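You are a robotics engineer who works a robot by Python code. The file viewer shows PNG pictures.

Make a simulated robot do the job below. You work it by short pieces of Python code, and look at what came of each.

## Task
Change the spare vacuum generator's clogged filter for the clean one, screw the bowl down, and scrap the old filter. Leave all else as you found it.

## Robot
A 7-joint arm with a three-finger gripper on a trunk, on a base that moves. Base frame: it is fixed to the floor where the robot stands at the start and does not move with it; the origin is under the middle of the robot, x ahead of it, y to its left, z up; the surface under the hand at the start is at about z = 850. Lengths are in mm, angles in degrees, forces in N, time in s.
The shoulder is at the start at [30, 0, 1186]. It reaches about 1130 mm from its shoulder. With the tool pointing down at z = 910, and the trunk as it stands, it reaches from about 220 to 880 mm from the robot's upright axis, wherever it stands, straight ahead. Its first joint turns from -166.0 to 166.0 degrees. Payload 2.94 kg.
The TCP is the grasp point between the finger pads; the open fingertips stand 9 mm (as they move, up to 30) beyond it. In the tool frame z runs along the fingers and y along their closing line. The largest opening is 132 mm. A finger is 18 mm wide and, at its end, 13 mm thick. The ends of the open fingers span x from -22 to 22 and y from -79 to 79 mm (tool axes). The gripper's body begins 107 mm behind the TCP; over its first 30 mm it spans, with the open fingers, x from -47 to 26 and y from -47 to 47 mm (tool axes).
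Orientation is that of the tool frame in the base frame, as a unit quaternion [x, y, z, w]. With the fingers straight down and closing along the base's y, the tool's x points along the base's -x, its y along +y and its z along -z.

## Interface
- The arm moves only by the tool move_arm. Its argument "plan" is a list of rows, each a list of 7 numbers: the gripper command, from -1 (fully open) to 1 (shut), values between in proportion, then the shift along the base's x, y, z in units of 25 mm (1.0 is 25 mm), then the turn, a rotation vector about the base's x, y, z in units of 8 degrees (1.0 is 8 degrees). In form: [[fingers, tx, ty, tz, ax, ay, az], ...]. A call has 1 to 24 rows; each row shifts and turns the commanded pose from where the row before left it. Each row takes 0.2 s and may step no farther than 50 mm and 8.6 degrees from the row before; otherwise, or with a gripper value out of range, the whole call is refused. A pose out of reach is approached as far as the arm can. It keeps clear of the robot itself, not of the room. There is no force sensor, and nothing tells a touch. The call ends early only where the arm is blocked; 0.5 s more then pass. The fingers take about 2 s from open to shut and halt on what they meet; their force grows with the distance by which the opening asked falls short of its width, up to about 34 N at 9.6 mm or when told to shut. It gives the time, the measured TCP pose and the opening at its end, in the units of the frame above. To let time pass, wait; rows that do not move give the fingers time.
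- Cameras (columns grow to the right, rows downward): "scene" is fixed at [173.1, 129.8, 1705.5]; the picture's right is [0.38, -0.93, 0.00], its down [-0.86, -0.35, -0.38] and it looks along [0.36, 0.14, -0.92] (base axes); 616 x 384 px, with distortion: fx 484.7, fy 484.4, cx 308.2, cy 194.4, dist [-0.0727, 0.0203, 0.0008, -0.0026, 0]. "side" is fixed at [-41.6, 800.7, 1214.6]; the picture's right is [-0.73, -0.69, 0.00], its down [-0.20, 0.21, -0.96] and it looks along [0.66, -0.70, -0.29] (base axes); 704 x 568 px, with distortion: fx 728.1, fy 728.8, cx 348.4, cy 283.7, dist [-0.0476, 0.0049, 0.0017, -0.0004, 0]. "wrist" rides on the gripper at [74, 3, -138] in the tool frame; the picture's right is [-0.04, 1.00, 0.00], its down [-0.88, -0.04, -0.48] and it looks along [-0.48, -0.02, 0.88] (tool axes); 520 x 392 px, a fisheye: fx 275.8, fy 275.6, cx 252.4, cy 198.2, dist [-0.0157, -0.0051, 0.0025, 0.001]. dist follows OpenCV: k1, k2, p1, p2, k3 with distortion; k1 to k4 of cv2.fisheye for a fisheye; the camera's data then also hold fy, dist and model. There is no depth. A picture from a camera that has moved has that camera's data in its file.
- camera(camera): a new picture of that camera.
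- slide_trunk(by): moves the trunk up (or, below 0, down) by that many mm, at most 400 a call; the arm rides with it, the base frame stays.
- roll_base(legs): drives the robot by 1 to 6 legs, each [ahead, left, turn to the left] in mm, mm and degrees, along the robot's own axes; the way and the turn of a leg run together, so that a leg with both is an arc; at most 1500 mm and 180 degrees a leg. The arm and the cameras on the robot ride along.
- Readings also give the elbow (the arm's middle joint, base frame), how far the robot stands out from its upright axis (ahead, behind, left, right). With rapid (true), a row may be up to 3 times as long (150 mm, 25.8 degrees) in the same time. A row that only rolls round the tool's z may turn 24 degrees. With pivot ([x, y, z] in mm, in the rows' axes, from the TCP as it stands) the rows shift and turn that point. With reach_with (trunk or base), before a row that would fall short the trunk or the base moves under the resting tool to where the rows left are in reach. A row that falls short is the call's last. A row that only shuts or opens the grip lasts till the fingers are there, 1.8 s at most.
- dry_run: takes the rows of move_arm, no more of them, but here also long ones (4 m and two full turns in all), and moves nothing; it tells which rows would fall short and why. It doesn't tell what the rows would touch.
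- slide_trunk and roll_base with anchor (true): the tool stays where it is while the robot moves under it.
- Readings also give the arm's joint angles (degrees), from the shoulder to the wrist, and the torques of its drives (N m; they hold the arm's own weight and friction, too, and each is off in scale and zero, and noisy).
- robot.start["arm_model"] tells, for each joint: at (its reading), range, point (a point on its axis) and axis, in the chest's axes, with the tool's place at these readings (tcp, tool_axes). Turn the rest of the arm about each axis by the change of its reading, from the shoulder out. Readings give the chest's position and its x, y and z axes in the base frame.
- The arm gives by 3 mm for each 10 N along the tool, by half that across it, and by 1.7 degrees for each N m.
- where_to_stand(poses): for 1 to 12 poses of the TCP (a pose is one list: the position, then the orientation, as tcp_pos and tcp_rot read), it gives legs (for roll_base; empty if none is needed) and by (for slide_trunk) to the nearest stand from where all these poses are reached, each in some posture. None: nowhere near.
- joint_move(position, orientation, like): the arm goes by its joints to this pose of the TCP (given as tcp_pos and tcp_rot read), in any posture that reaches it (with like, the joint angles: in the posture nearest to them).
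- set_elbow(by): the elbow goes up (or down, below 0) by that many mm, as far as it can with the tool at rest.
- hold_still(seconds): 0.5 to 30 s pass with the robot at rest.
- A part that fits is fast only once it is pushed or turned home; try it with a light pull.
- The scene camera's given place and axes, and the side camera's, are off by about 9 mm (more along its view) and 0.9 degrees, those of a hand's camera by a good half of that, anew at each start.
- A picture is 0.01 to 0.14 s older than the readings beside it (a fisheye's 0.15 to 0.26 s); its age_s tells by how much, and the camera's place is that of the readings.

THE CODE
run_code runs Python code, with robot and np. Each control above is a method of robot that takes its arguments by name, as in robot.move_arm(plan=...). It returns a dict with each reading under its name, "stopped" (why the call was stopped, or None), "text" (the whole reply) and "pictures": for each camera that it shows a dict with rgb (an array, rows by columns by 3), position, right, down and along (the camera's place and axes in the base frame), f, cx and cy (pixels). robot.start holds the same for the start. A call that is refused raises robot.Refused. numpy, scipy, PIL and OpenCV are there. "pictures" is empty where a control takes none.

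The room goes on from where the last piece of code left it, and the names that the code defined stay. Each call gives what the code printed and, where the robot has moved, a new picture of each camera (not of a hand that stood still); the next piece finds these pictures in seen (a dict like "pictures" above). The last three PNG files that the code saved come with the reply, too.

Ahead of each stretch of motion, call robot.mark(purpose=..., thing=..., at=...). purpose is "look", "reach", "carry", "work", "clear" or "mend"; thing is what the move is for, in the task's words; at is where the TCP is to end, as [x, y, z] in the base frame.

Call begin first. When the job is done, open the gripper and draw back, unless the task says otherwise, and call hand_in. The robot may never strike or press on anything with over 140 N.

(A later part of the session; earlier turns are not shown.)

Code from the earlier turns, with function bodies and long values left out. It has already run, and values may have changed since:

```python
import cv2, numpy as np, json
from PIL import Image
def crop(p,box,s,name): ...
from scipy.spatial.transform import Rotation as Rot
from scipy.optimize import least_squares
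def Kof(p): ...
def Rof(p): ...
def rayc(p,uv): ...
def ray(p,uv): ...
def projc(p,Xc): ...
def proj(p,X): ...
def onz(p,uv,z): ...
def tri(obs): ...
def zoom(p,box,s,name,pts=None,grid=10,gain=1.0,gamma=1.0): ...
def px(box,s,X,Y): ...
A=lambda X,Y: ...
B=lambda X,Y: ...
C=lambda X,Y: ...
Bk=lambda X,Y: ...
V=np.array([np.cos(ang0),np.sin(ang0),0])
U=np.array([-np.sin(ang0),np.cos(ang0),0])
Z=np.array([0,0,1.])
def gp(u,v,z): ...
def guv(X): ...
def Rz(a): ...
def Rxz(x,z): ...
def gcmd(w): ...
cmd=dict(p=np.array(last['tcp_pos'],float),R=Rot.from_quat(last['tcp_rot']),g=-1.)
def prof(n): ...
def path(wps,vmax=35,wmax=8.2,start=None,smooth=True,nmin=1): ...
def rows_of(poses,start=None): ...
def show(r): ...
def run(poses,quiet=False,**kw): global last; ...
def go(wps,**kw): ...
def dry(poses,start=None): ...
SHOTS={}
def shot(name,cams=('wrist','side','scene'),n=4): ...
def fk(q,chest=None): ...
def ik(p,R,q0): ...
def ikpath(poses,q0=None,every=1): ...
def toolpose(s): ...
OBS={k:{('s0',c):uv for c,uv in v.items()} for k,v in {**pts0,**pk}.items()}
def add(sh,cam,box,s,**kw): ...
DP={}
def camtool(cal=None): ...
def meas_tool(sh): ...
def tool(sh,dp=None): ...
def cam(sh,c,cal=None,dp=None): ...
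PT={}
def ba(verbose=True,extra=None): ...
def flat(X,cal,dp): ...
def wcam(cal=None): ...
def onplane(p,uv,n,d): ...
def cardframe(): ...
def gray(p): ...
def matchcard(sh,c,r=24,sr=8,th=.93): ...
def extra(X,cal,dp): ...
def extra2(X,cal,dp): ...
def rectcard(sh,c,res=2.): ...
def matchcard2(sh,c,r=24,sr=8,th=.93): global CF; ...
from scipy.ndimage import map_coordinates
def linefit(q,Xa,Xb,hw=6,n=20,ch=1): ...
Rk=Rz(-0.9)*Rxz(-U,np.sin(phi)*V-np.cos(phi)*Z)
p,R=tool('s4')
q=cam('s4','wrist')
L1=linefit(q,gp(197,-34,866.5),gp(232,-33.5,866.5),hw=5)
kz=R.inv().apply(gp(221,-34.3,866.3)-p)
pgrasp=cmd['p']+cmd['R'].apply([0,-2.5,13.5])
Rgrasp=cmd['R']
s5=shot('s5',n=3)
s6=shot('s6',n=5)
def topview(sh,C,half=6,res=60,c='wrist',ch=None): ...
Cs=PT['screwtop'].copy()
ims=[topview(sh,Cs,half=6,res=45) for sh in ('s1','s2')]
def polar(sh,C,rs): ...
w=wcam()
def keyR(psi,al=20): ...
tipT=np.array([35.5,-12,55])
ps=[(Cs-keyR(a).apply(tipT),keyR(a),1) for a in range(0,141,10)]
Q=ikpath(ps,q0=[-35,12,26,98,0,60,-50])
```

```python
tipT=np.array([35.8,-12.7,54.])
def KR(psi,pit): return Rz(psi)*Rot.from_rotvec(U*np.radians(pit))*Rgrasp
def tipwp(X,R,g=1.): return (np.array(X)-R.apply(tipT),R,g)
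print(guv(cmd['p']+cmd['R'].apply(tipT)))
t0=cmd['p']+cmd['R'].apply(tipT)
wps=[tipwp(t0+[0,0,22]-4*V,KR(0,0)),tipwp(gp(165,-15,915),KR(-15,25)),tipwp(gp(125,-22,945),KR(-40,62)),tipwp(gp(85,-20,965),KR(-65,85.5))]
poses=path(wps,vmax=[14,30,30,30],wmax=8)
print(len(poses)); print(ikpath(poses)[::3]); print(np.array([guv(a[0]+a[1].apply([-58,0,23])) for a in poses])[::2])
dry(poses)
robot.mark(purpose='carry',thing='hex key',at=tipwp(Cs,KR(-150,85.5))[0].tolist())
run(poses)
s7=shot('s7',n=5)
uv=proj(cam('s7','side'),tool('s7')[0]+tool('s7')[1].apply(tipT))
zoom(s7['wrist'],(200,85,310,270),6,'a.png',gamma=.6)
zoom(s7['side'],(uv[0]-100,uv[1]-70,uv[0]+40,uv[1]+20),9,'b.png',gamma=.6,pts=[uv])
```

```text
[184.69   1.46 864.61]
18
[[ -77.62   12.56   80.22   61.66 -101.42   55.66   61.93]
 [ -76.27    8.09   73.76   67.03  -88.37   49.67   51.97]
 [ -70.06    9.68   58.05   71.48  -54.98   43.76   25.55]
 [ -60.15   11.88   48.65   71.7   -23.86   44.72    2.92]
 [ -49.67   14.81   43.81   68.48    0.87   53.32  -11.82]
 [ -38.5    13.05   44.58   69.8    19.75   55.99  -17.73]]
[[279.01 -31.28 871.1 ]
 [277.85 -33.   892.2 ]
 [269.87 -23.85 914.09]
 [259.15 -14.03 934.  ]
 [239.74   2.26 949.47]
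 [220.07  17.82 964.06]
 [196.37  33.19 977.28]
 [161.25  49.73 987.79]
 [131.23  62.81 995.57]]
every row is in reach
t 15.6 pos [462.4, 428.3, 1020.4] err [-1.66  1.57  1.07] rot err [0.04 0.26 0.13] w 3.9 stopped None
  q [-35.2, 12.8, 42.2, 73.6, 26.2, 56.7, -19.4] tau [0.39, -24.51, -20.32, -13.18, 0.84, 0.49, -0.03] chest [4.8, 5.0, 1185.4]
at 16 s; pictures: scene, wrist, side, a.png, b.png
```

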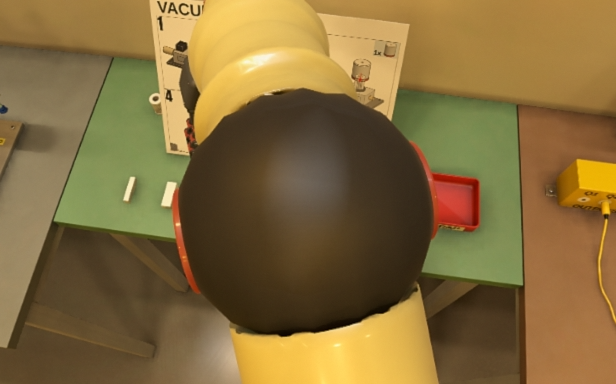

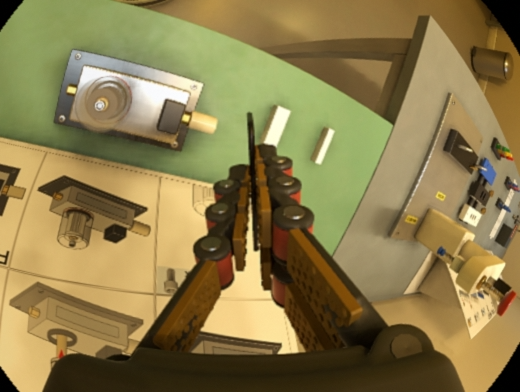

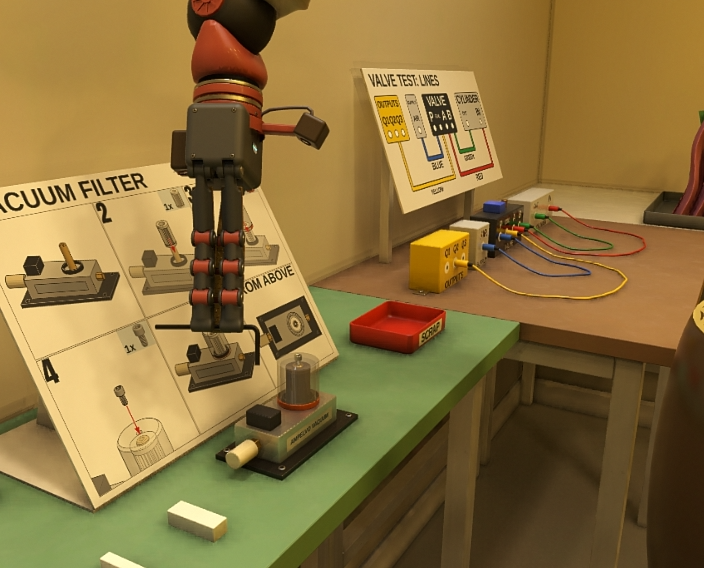

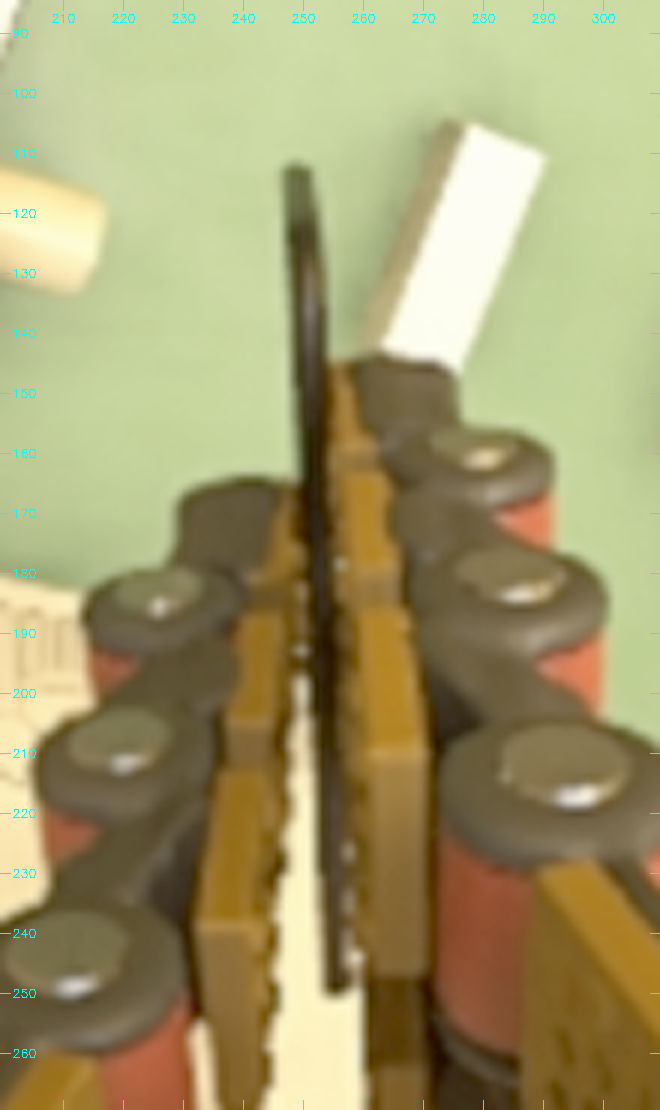

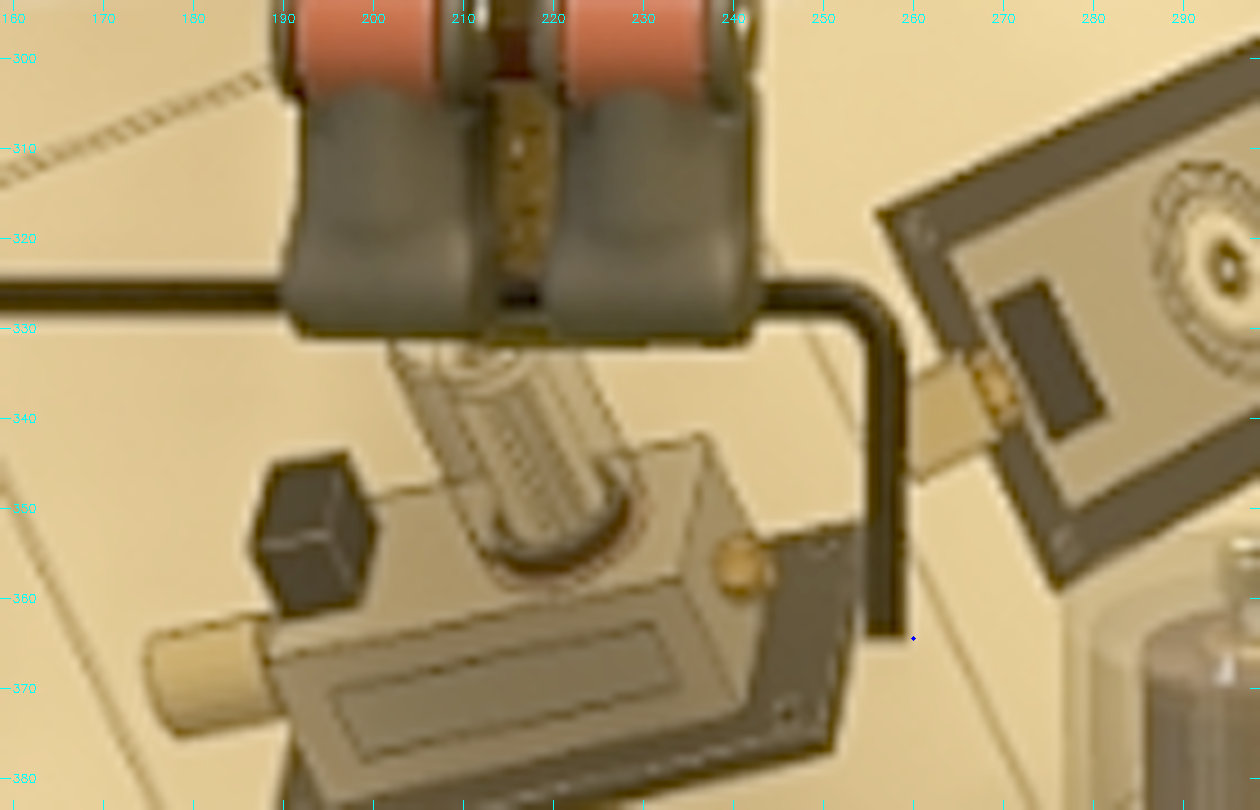

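```python
zoom(s7['wrist'],(45,40,225,160),7,'a.png',gamma=.8)
print(matchcard2('s7','wrist'))
```

```text
5
at 16 s; pictures: a.png
```

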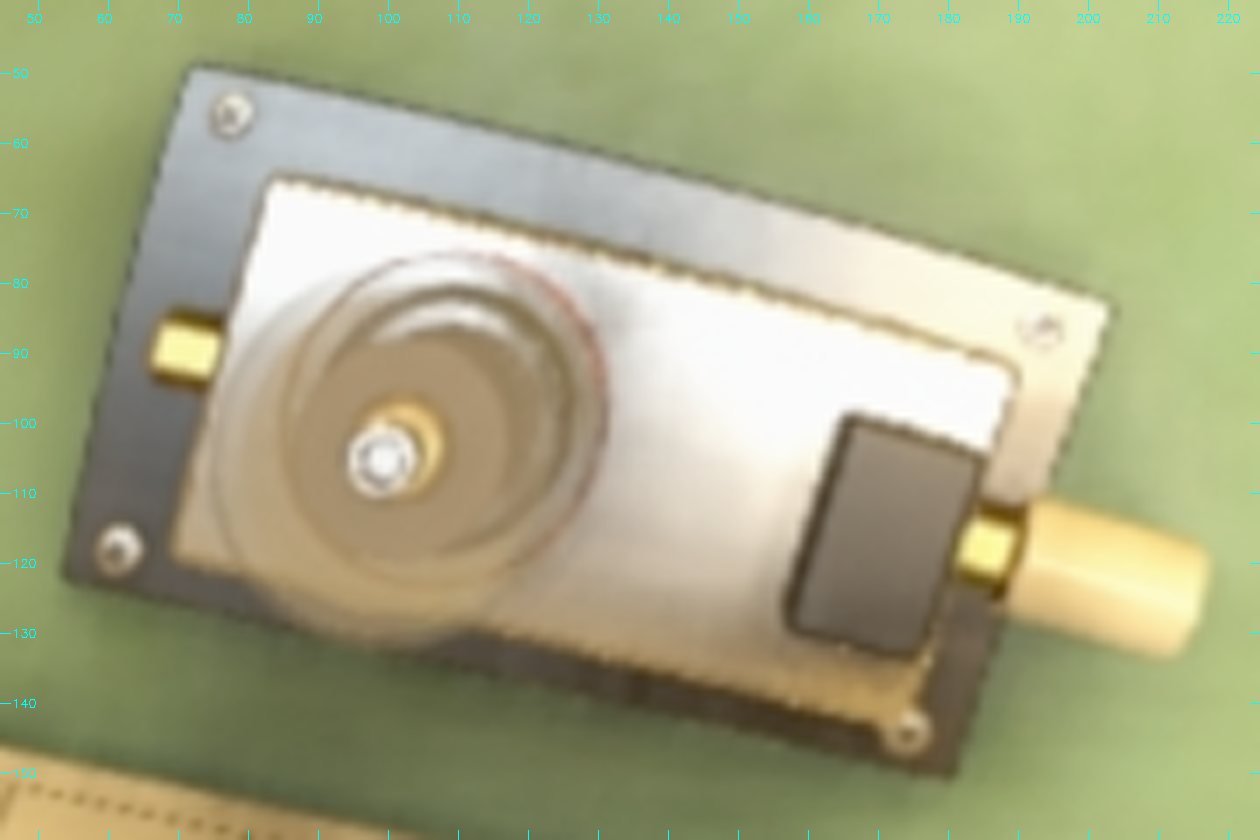

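```python
add('s7','wrist',(45,40),7,screwtop=(383,461),b_fr=(231,114),b_br=(118,549),b_fl=(1041,328),pl_fr=(190,63),pl_fl=(1115,302),pl_br=(60,580),body_fr=(272,178),body_fl=(1020,366))
ba(extra=extra2)
Cs=PT['screwtop'].copy();print('screw',Cs,guv(Cs))
p,R=tool('s7');w=wcam();qs=cam('s7','side')
print(p-cmd['p'],(R*cmd['R'].inv()).as_rotvec(degrees=True))
zz=zoom(s7['side'],(148,318,168,336),20,None,grid=5,gamma=.7)
z2=zoom(s7['side'],(247,352,267,370),20,None,grid=5,gamma=.7)
z3=zoom(s7['wrist'],(239,105,259,123),20,None,grid=5,gamma=.7)
Image.fromarray(np.hstack([zz,z2,z3])).save('a.png')
n=R.apply([0,1,0])
for nm,uv in dict(tip=(256.9,364.3),shortup=(256.9,336),long1=(247,326.6),long2=(165,326.2)).items():
    print(nm,R.inv().apply(onplane(qs,uv,n,n@p-0.3)-p))
for z in (54,56,58): print(onplane(w,(248.9,111.7),[0,0,1],z))
print(onplane(w,(255.4,250.4),[0,0,1],23),onplane(w,(250.5,135),[0,0,1],23))
```

```text
wrist [ 0.33  0.39  1.21  0.31 -0.57 -0.11] sd [0.57 0.54 0.74 0.11 0.11 0.12]
side [-1.57  0.11  4.5  -0.72  0.14 -0.17] sd [1.57 1.68 1.81 0.1  0.16 0.12]
scene [ 3.06 -3.54 -7.62  0.07 -0.39 -0.2 ] sd [2.66 2.28 1.94 0.13 0.18 0.14]
s0 [ 0.03  0.28 -0.04 -0.02  0.02  0.02]
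s1 [-0.16  0.33 -0.75  0.06  0.1   0.01]
s2 [ 0.43 -0.6  -0.18 -0.02 -0.02  0.05]
s3 [-0.35 -0.03 -0.52  0.01  0.11 -0.09]
s4 [-0.23  0.64  0.6  -0.02 -0.15  0.08]
s7 [ 0.25 -0.6   1.09 -0.03 -0.1  -0.12]
('s0', 'scene') 56 rms 0.15 []
('s0', 'side') 55 rms 0.15 []
('s0', 'wrist') 22 rms 0.18 []
('s1', 'wrist') 27 rms 0.11 []
('s2', 'wrist') 12 rms 0.31 []
('s7', 'wrist') 14 rms 0.16 []
('s3', 'wrist') 10 rms 0.15 []
('s4', 'wrist') 12 rms 0.16 []
screw [473.16 324.21 937.87] [ -8.38   0.09 937.87]
[-0.87  0.6   1.8 ] [-0.07  0.18 -0.1 ]
tip [35.41 -0.3  54.93]
shortup [34.66 -0.3  30.05]
long1 [25.51 -0.3  21.89]
long2 [-49.08  -0.3   22.76]
[37.42 -1.29 54.  ]
[37.03 -1.34 56.  ]
[36.64 -1.39 58.  ]
[-59.07  -0.48  23.  ] [29.04 -0.22 23.  ]
at 16 s; pictures: a.png
```

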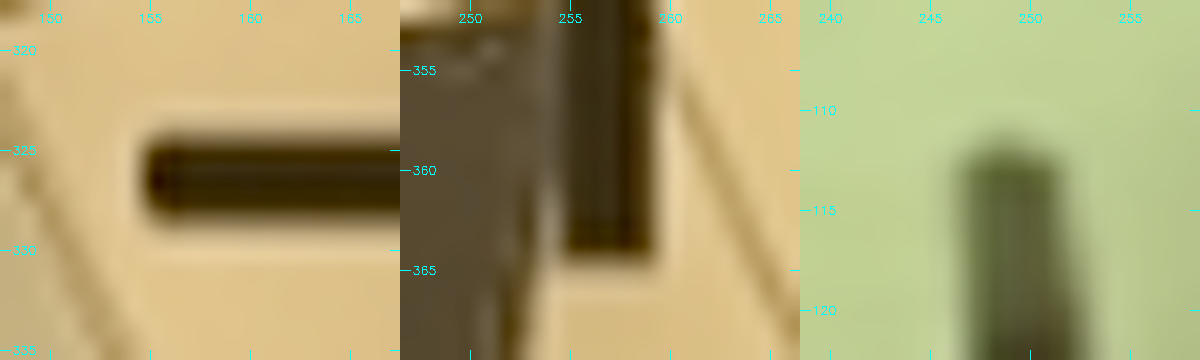

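```python
tipT=np.array([35.2,-1.3,54.9]); dT=np.array([.017,-.032,1]);dT/=np.linalg.norm(dT)
def KeyR(th):
    Rt=Rxz([1,0,0],dT)     # key frame in the tool frame
    a=np.radians(th); return Rxz([-np.cos(a),-np.sin(a),0],[0,0,-1])*Rt.inv()
for sh in DP: print(sh,tool(sh)[0]-SHOTS[sh]['cmd']['p'],(tool(sh)[1]*SHOTS[sh]['cmd']['R'].inv()).as_rotvec(degrees=True))
OFF=np.array([-.7,.3,1.6])
def kw(X,th,g=1.): return tipwp(np.array(X)-OFF,KeyR(th),g)
wps=[kw(Cs+45*U-10*V+28*Z,-15),kw(Cs+10*U-2*V+20*Z,-75),kw(Cs+10*Z,-107)]
poses=path(wps,vmax=25,wmax=8.3); print(len(poses)); print(ikpath(poses)[::4])
run(poses)
s8=shot('s8',n=7)
def look2(sh,name='a.png',gam=.8,C=None):
    s=SHOTS[sh]; C=Cs if C is None else C
    a=proj(cam(sh,'wrist'),C); b=proj(cam(sh,'side'),C)
    A_=zoom(s['wrist'],(round(a[0])-18,round(a[1])-18,round(a[0])+18,round(a[1])+22),18,None,grid=5,gamma=gam)
    B_=zoom(s['side'],(279,330,315,370),18,None,grid=5,gamma=gam)
    Image.fromarray(np.hstack([A_,B_])).save(name)
look2('s8')
```

```text
s0 [ 0.83  0.95 -0.44] [-0.02 -0.01  0.03]
s1 [-0.79  0.98  0.64] [-0.1   0.2   0.02]
s2 [1.02 0.07 0.33] [-0.14  0.27 -0.16]
s3 [-1.17 -0.7   1.27] [0.13 0.2  0.16]
s4 [-1.41 -0.8   1.71] [-0.24  0.2   0.19]
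s7 [-0.87  0.6   1.8 ] [-0.07  0.18 -0.1 ]
21
[[-35.05  13.14  42.18  73.6   25.2   55.65 -16.69]
 [-36.08   8.49  42.07  79.62  14.    47.91  17.61]
 [-37.27   7.    41.79  81.88   0.21  47.25  57.58]
 [-35.62   4.4   43.06  84.86  -1.24  45.8   88.4 ]
 [-34.39   2.45  44.24  87.15  -2.42  45.01 119.47]
 [-34.64   1.62  45.17  88.32  -2.91  44.55 143.7 ]]
t 20.2 pos [463.0, 291.9, 1003.4] err [-0.41  0.62  1.63] rot err [-0.29  0.17  0.05] w 3.9 stopped None
  q [-35.0, 1.9, 43.2, 89.9, -3.2, 44.6, 144.2] tau [1.28, -19.37, -19.85, -12.42, -0.11, 0.06, -0.02] chest [5.4, 3.4, 1185.2]
at 20 s; pictures: scene, wrist, side, a.png
```

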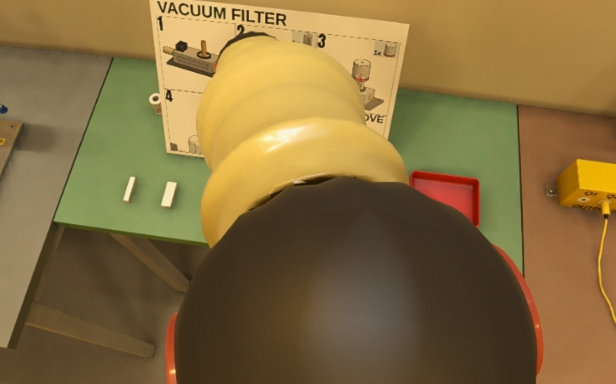

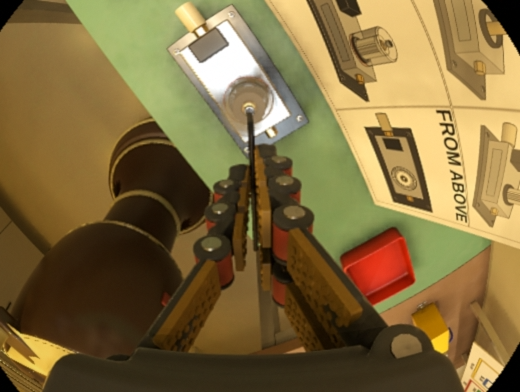

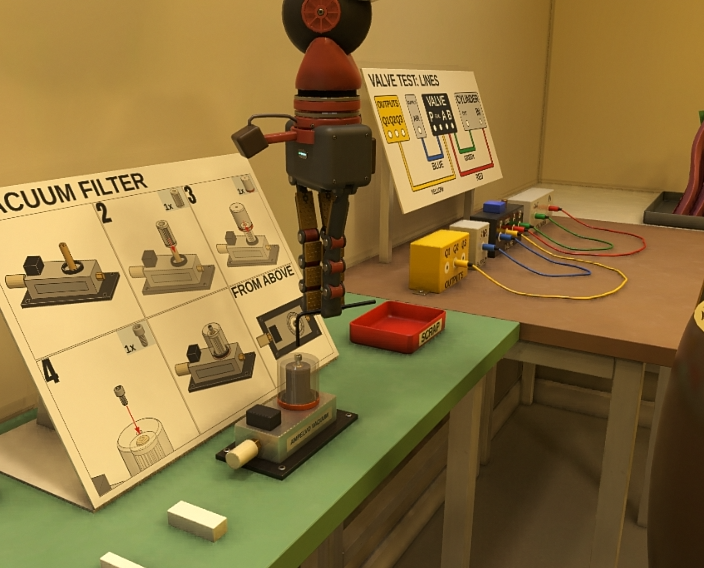

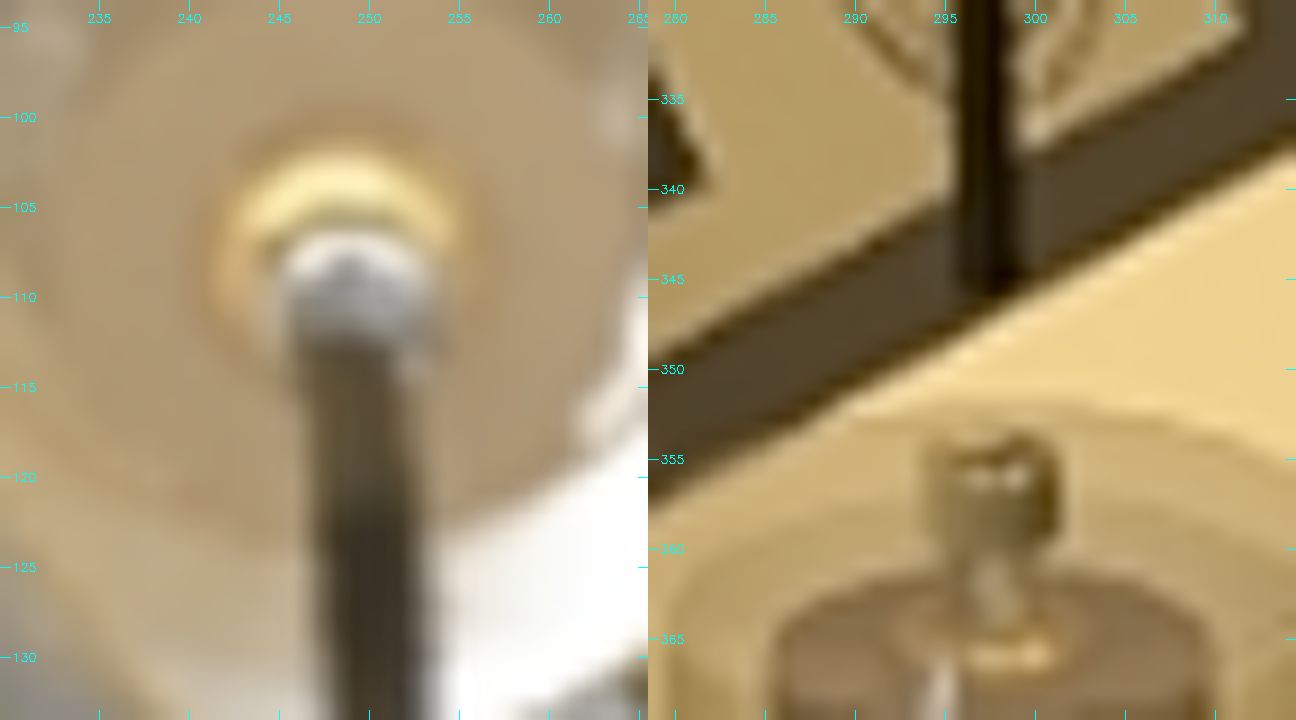

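```python
zoom(s8['wrist'],(160,0,320,165),7,'a.png',gamma=.9)
print(matchcard2('s8','wrist'))
w=wcam();p,R=tool('s8')
print(proj(w,tipT),proj(w,tipT+10*dT),proj(cam('s8','wrist'),Cs),proj(cam('s8','side'),[Cs,Cs+10*Z,p+R.apply(tipT)]))
```

```text
16
[249.05 114.5 ] [248.81 111.62] [247.88 112.1 ] [[297.5  355.03]
 [297.41 345.95]
 [296.8  345.95]]
at 20 s; pictures: a.png
```

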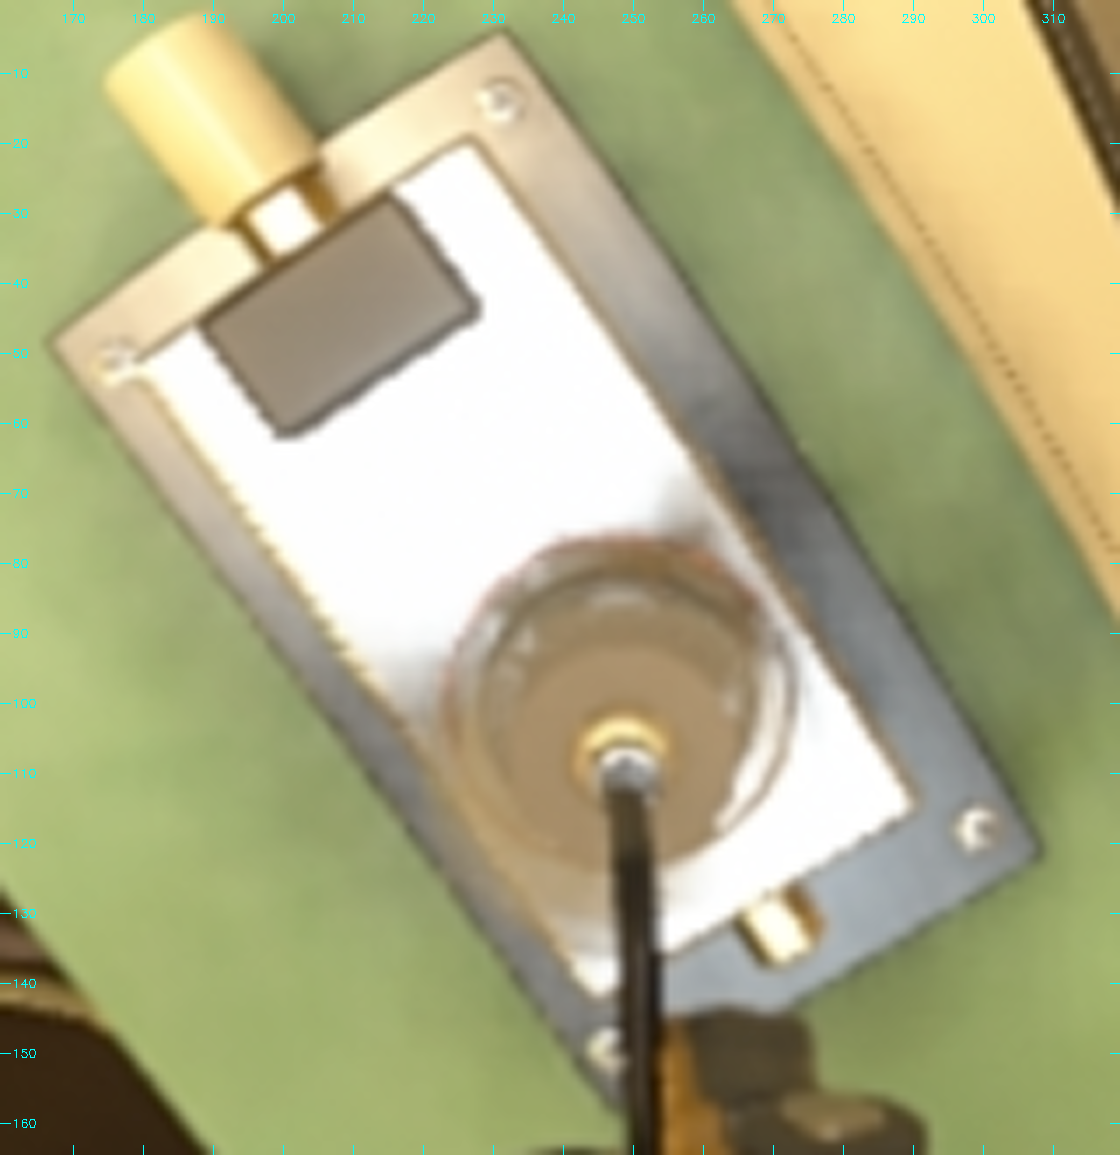

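```python
add('s8','wrist',(160,0),7,b_fl=(118,360),b_bl=(499,101),b_br=(977,829),pl_fl=(46,342),pl_bl=(503,26),pl_br=(1045,853))
OBS['screwtop'][('s8','wrist')]=(249.15,111.2)
add('s7','wrist',(45,40),7,b_bl=(907,731),pl_bl=(956,778)); add('s0','side',(205,340),8,b_bl=(177,882),pl_bl=(86,920)); add('s2','wrist',(0,0),3,pl_bl=(577,458))
w=wcam()
sc=onplane(w,(249.15,111.2),dT,dT@tipT+10); e=sc-(tipT+10*dT); print(e)
corr=cmd['R'].apply(e)*0.8
AX=cmd['p']+cmd['R'].apply(tipT)+corr-10*Z   # commanded tip position that meets the socket's mouth at this yaw
print(AX,Cs-OFF)
def kc(dz,th,d=(0,0,0),g=1.): return tipwp(AX+dz*Z+np.array(d),KeyR(th),g)
robot.mark(purpose='work',thing='bowl screw (loosen with hex key)',at=kc(-3,-107)[0].tolist())
go([kc(2,-107),kc(-3,-106)],vmax=[4,1.5])
s9=shot('s9',n=5); look2('s9')
```

```text
[0.31 0.26 0.  ]
[474.13 324.08 936.27] [473.86 323.91 936.27]
t 22.3 pos [462.3, 292.2, 990.5] err [-1.95  0.93  1.73] rot err [-0.41 -0.05 -0.12] w 3.9 stopped None
  q [-35.1, 2.6, 44.0, 89.9, -3.4, 43.0, 143.8] tau [-0.98, -19.41, -19.46, -12.04, -0.14, -0.4, -0.16] chest [5.2, 3.3, 1185.2]
at 22 s; pictures: scene, wrist, side, a.png
```

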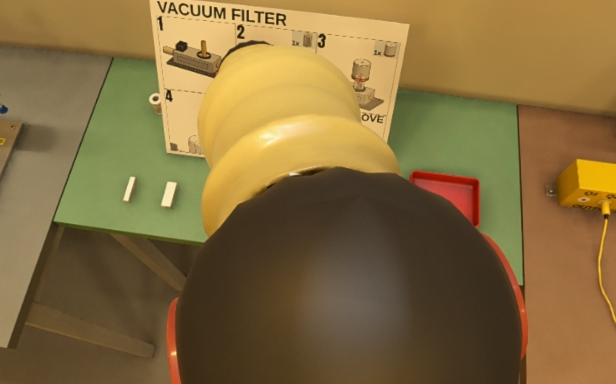

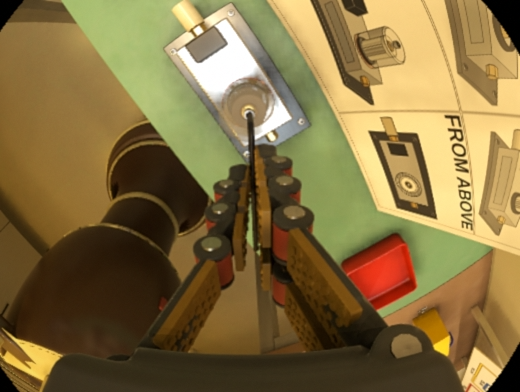

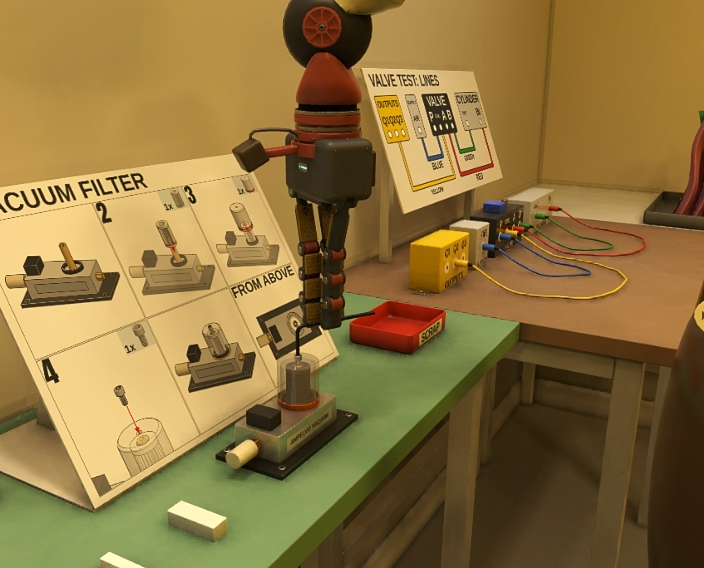

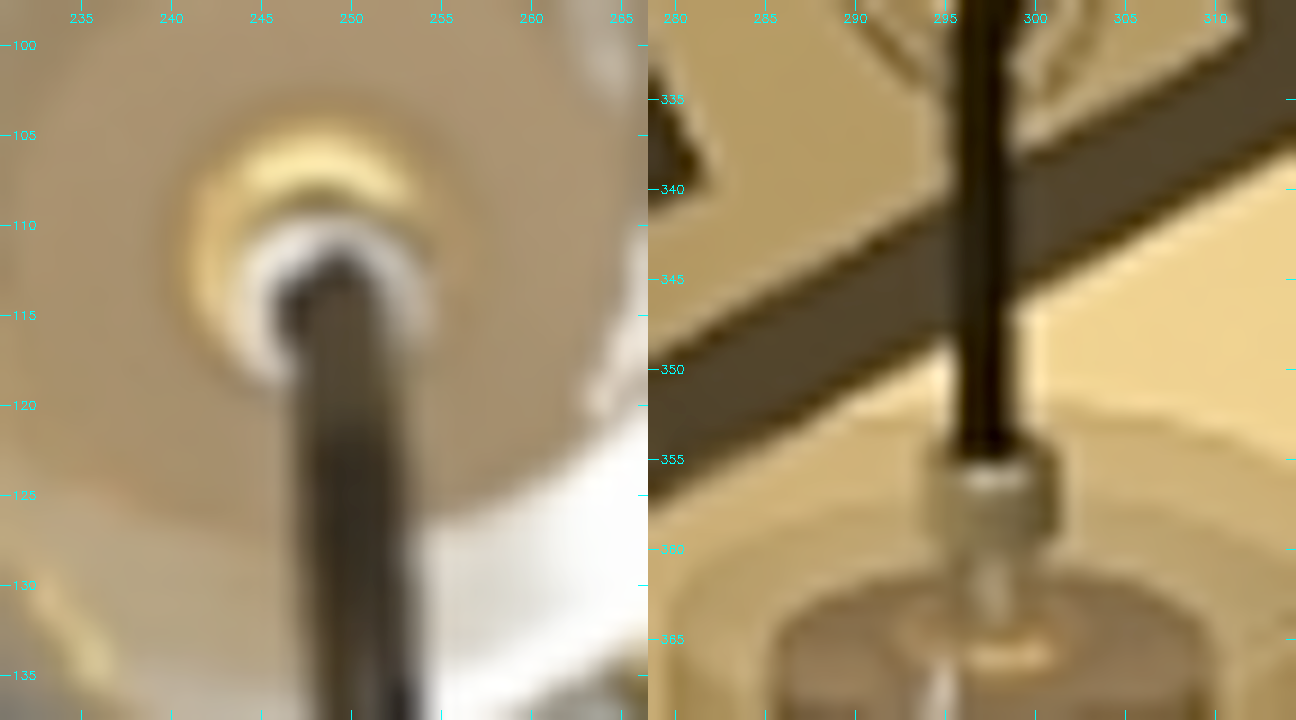

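```python
def track(a,b,box,guess=(0,0),cam_='side'):
    A_=gray(SHOTS[a][cam_]);B_=gray(SHOTS[b][cam_]); x0,y0,x1,y1=box
    yy,xx=np.mgrid[y0:y1,x0:x1]; T=A_[y0:y1,x0:x1]
    def f(d):
        I=map_coordinates(B_,[yy+d[1],xx+d[0]],order=3,prefilter=True)
        return (d[2]*I+d[3]-T).ravel()
    r=least_squares(f,[*guess,1,0],loss='soft_l1',f_scale=6,diff_step=None,x_scale=[1,1,.05,5])
    return r.x[:2],np.sqrt(np.mean(r.fun**2)).round(1)
print('fingers',track('s8','s9',(310,255,335,295),(0,11.5)))
print('body',track('s8','s9',(295,130,365,175),(0,12)))
print('long end',track('s8','s9',(355,298,378,306),(0,11.5)))
print('screw',track('s8','s9',(291,357,305,363),(0,0)))
p,R=tool('s8');qs=cam('s8','side')
for X in (p,p+R.apply([0,0,-130]),p+R.apply([-58,0,23])): print(proj(qs,X-13*Z)-proj(qs,X))
print('wrist long end',track('s8','s9',(252,240,259,256),(0,0),'wrist'),'bend',track('s8','s9',(246,126,256,142),(0,0),'wrist'))
Image.fromarray(np.hstack([zoom(SHOTS[s]['side'],(285,285,385,370),8,None,gamma=.7) for s in ('s8','s9')])).save('a.png')
```

```text
fingers (array([-0.  , 12.22]), np.float64(6.9))
body (array([ 0.21, 13.56]), np.float64(4.9))
long end (array([-0.97, 11.32]), np.float64(30.5))
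screw (array([-0.02, -0.01]), np.float64(3.7))
[-0.02 12.05]
[-0.03 13.32]
[-0.24 11.46]
wrist long end (array([ 0.02, -0.1 ]), np.float64(18.9)) bend (array([0.1 , 3.65]), np.float64(14.5))
at 22 s; pictures: a.png
```

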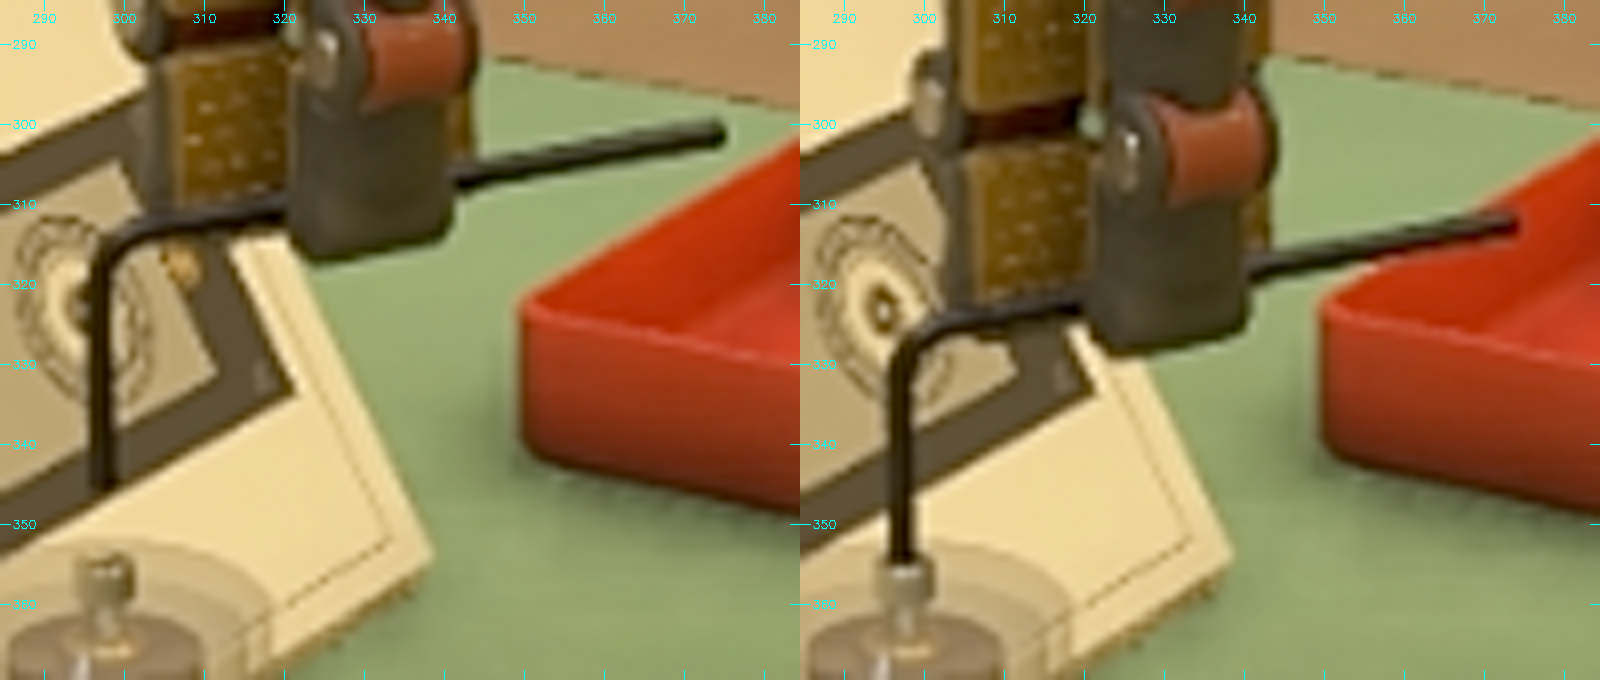

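```python
def arc(th0,th1,dz0,dz1,step=8.,ease=True,d0=(0,0,0),d1=None):
    n=max(int(np.ceil(abs(th1-th0)/step)),1)
    while True:
        s=prof(n) if ease else np.arange(1,n+1)/n
        if np.max(np.diff(np.r_[0,s]))*abs(th1-th0)<=step+1e-6: break
        n+=1
    d0=np.array(d0,float); d1=d0 if d1 is None else np.array(d1,float)
    return [kc(dz0+(dz1-dz0)*x,th0+(th1-th0)*x,d0+(d1-d0)*x) for x in s]
run(arc(-106,-86,-3,-3.5,step=4))
s10=shot('s10',n=5); look2('s10')
```

```text
t 24.0 pos [476.2, 289.0, 990.7] err [ 0.13 -0.87  2.43] rot err [-0.14 -0.   -0.05] w 3.9 stopped None
  q [-33.9, 3.5, 43.4, 89.3, -2.5, 42.5, 121.8] tau [-1.45, -21.27, -19.37, -11.95, 0.2, -0.56, -0.29] chest [5.2, 3.3, 1185.2]
at 24 s; pictures: scene, wrist, side, a.png
```

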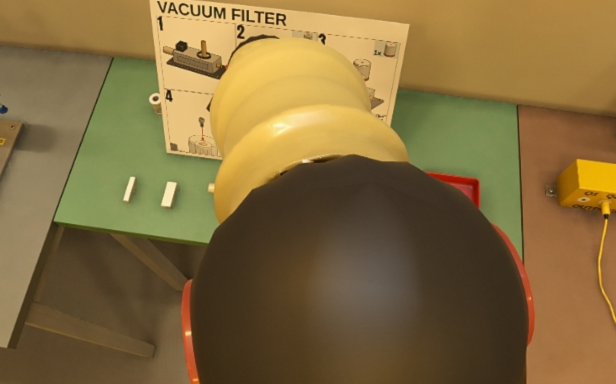

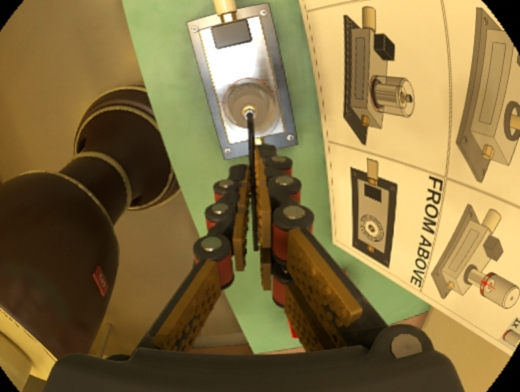

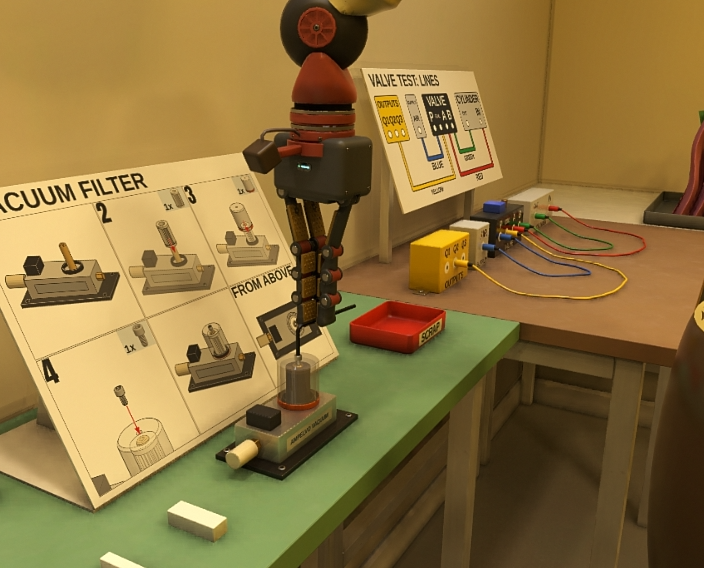

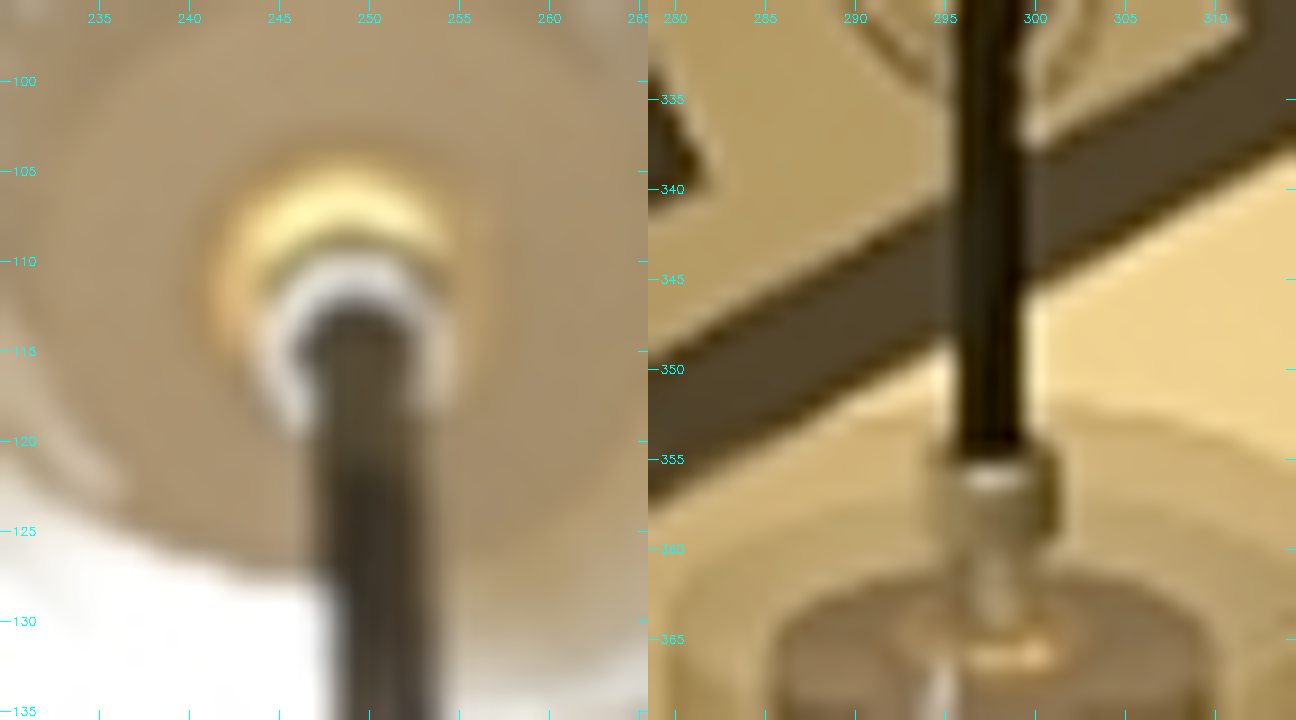

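```python
run(arc(-86,-16,-3.5,-3.5,step=7))
s11=shot('s11',n=5); look2('s11')
print('screw',track('s8','s11',(291,357,305,363),(0,0)))
```

```text
t 26.7 pos [506.3, 314.9, 991.3] err [-0.64  0.7   3.03] rot err [-0.13 -0.37 -0.12] w 3.9 stopped None
  q [-33.3, 8.3, 41.2, 84.8, 0.3, 43.1, 49.2] tau [-1.19, -20.87, -18.27, -11.08, 0.21, -0.03, -0.02] chest [5.7, 3.3, 1185.3]
screw (array([ 0.  , -0.04]), np.float64(4.6))
at 27 s; pictures: scene, wrist, side, a.png
```

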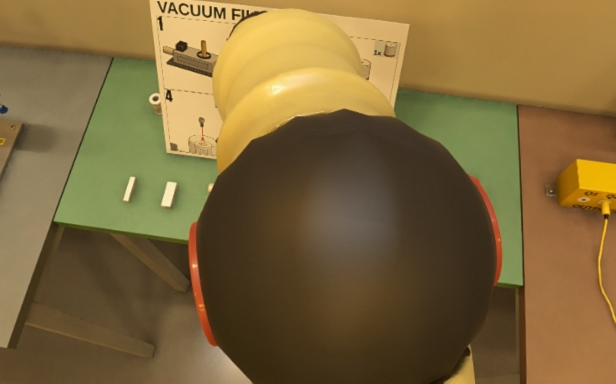

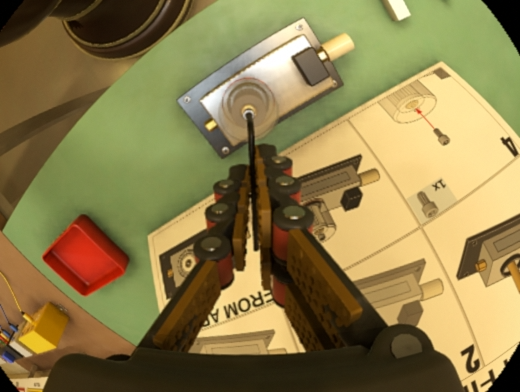

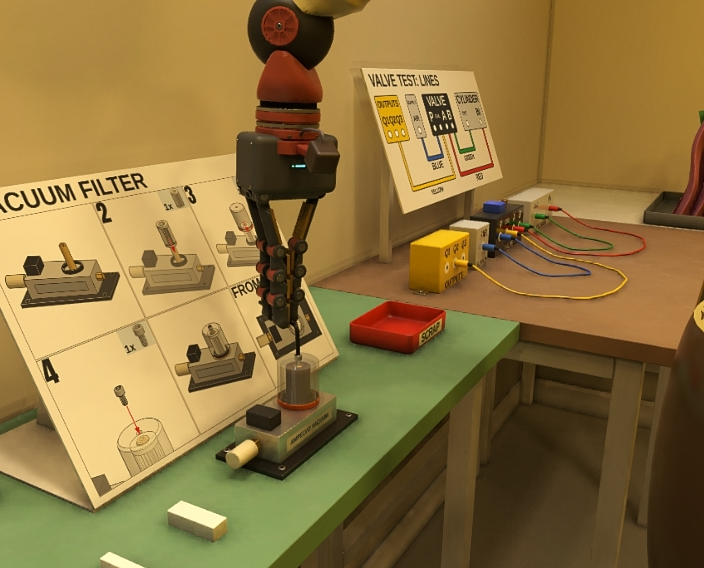

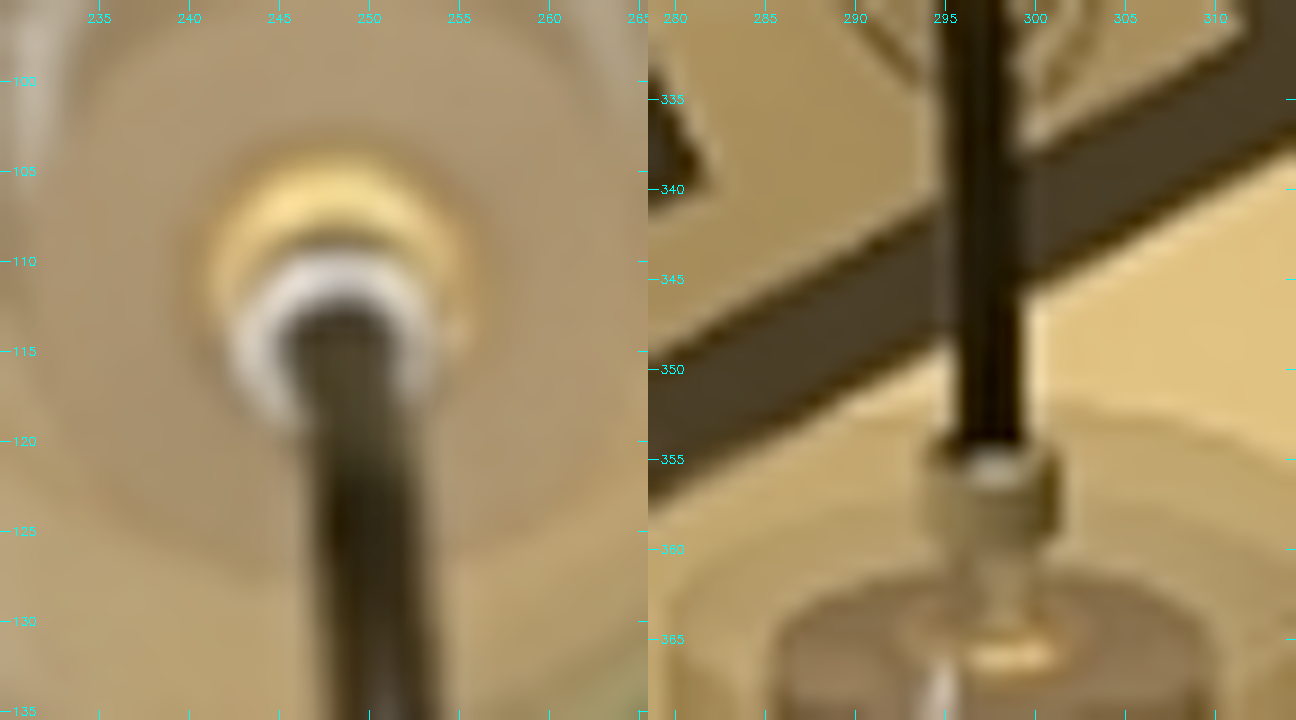

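```python
d1=KeyR(-16).apply([0,-.5,0])
run(arc(-16,90,-3.5,-3.5,step=8,d1=d1))
s12=shot('s12',n=5); look2('s12')
print('screw',track('s8','s12',(291,357,305,363),(0,0)))
```

```text
t 30.2 pos [475.0, 359.0, 991.3] err [0.55 1.14 3.04] rot err [ 0.48 -0.21 -0.19] w 3.9 stopped None
  q [-37.8, 10.3, 40.2, 83.0, 3.0, 46.9, -54.0] tau [-0.43, -21.06, -17.89, -10.54, -0.19, 0.65, -0.1] chest [5.4, 3.9, 1185.3]
screw (array([ 0.01, -0.01]), np.float64(6.4))
at 30 s; pictures: scene, wrist, side, a.png
```

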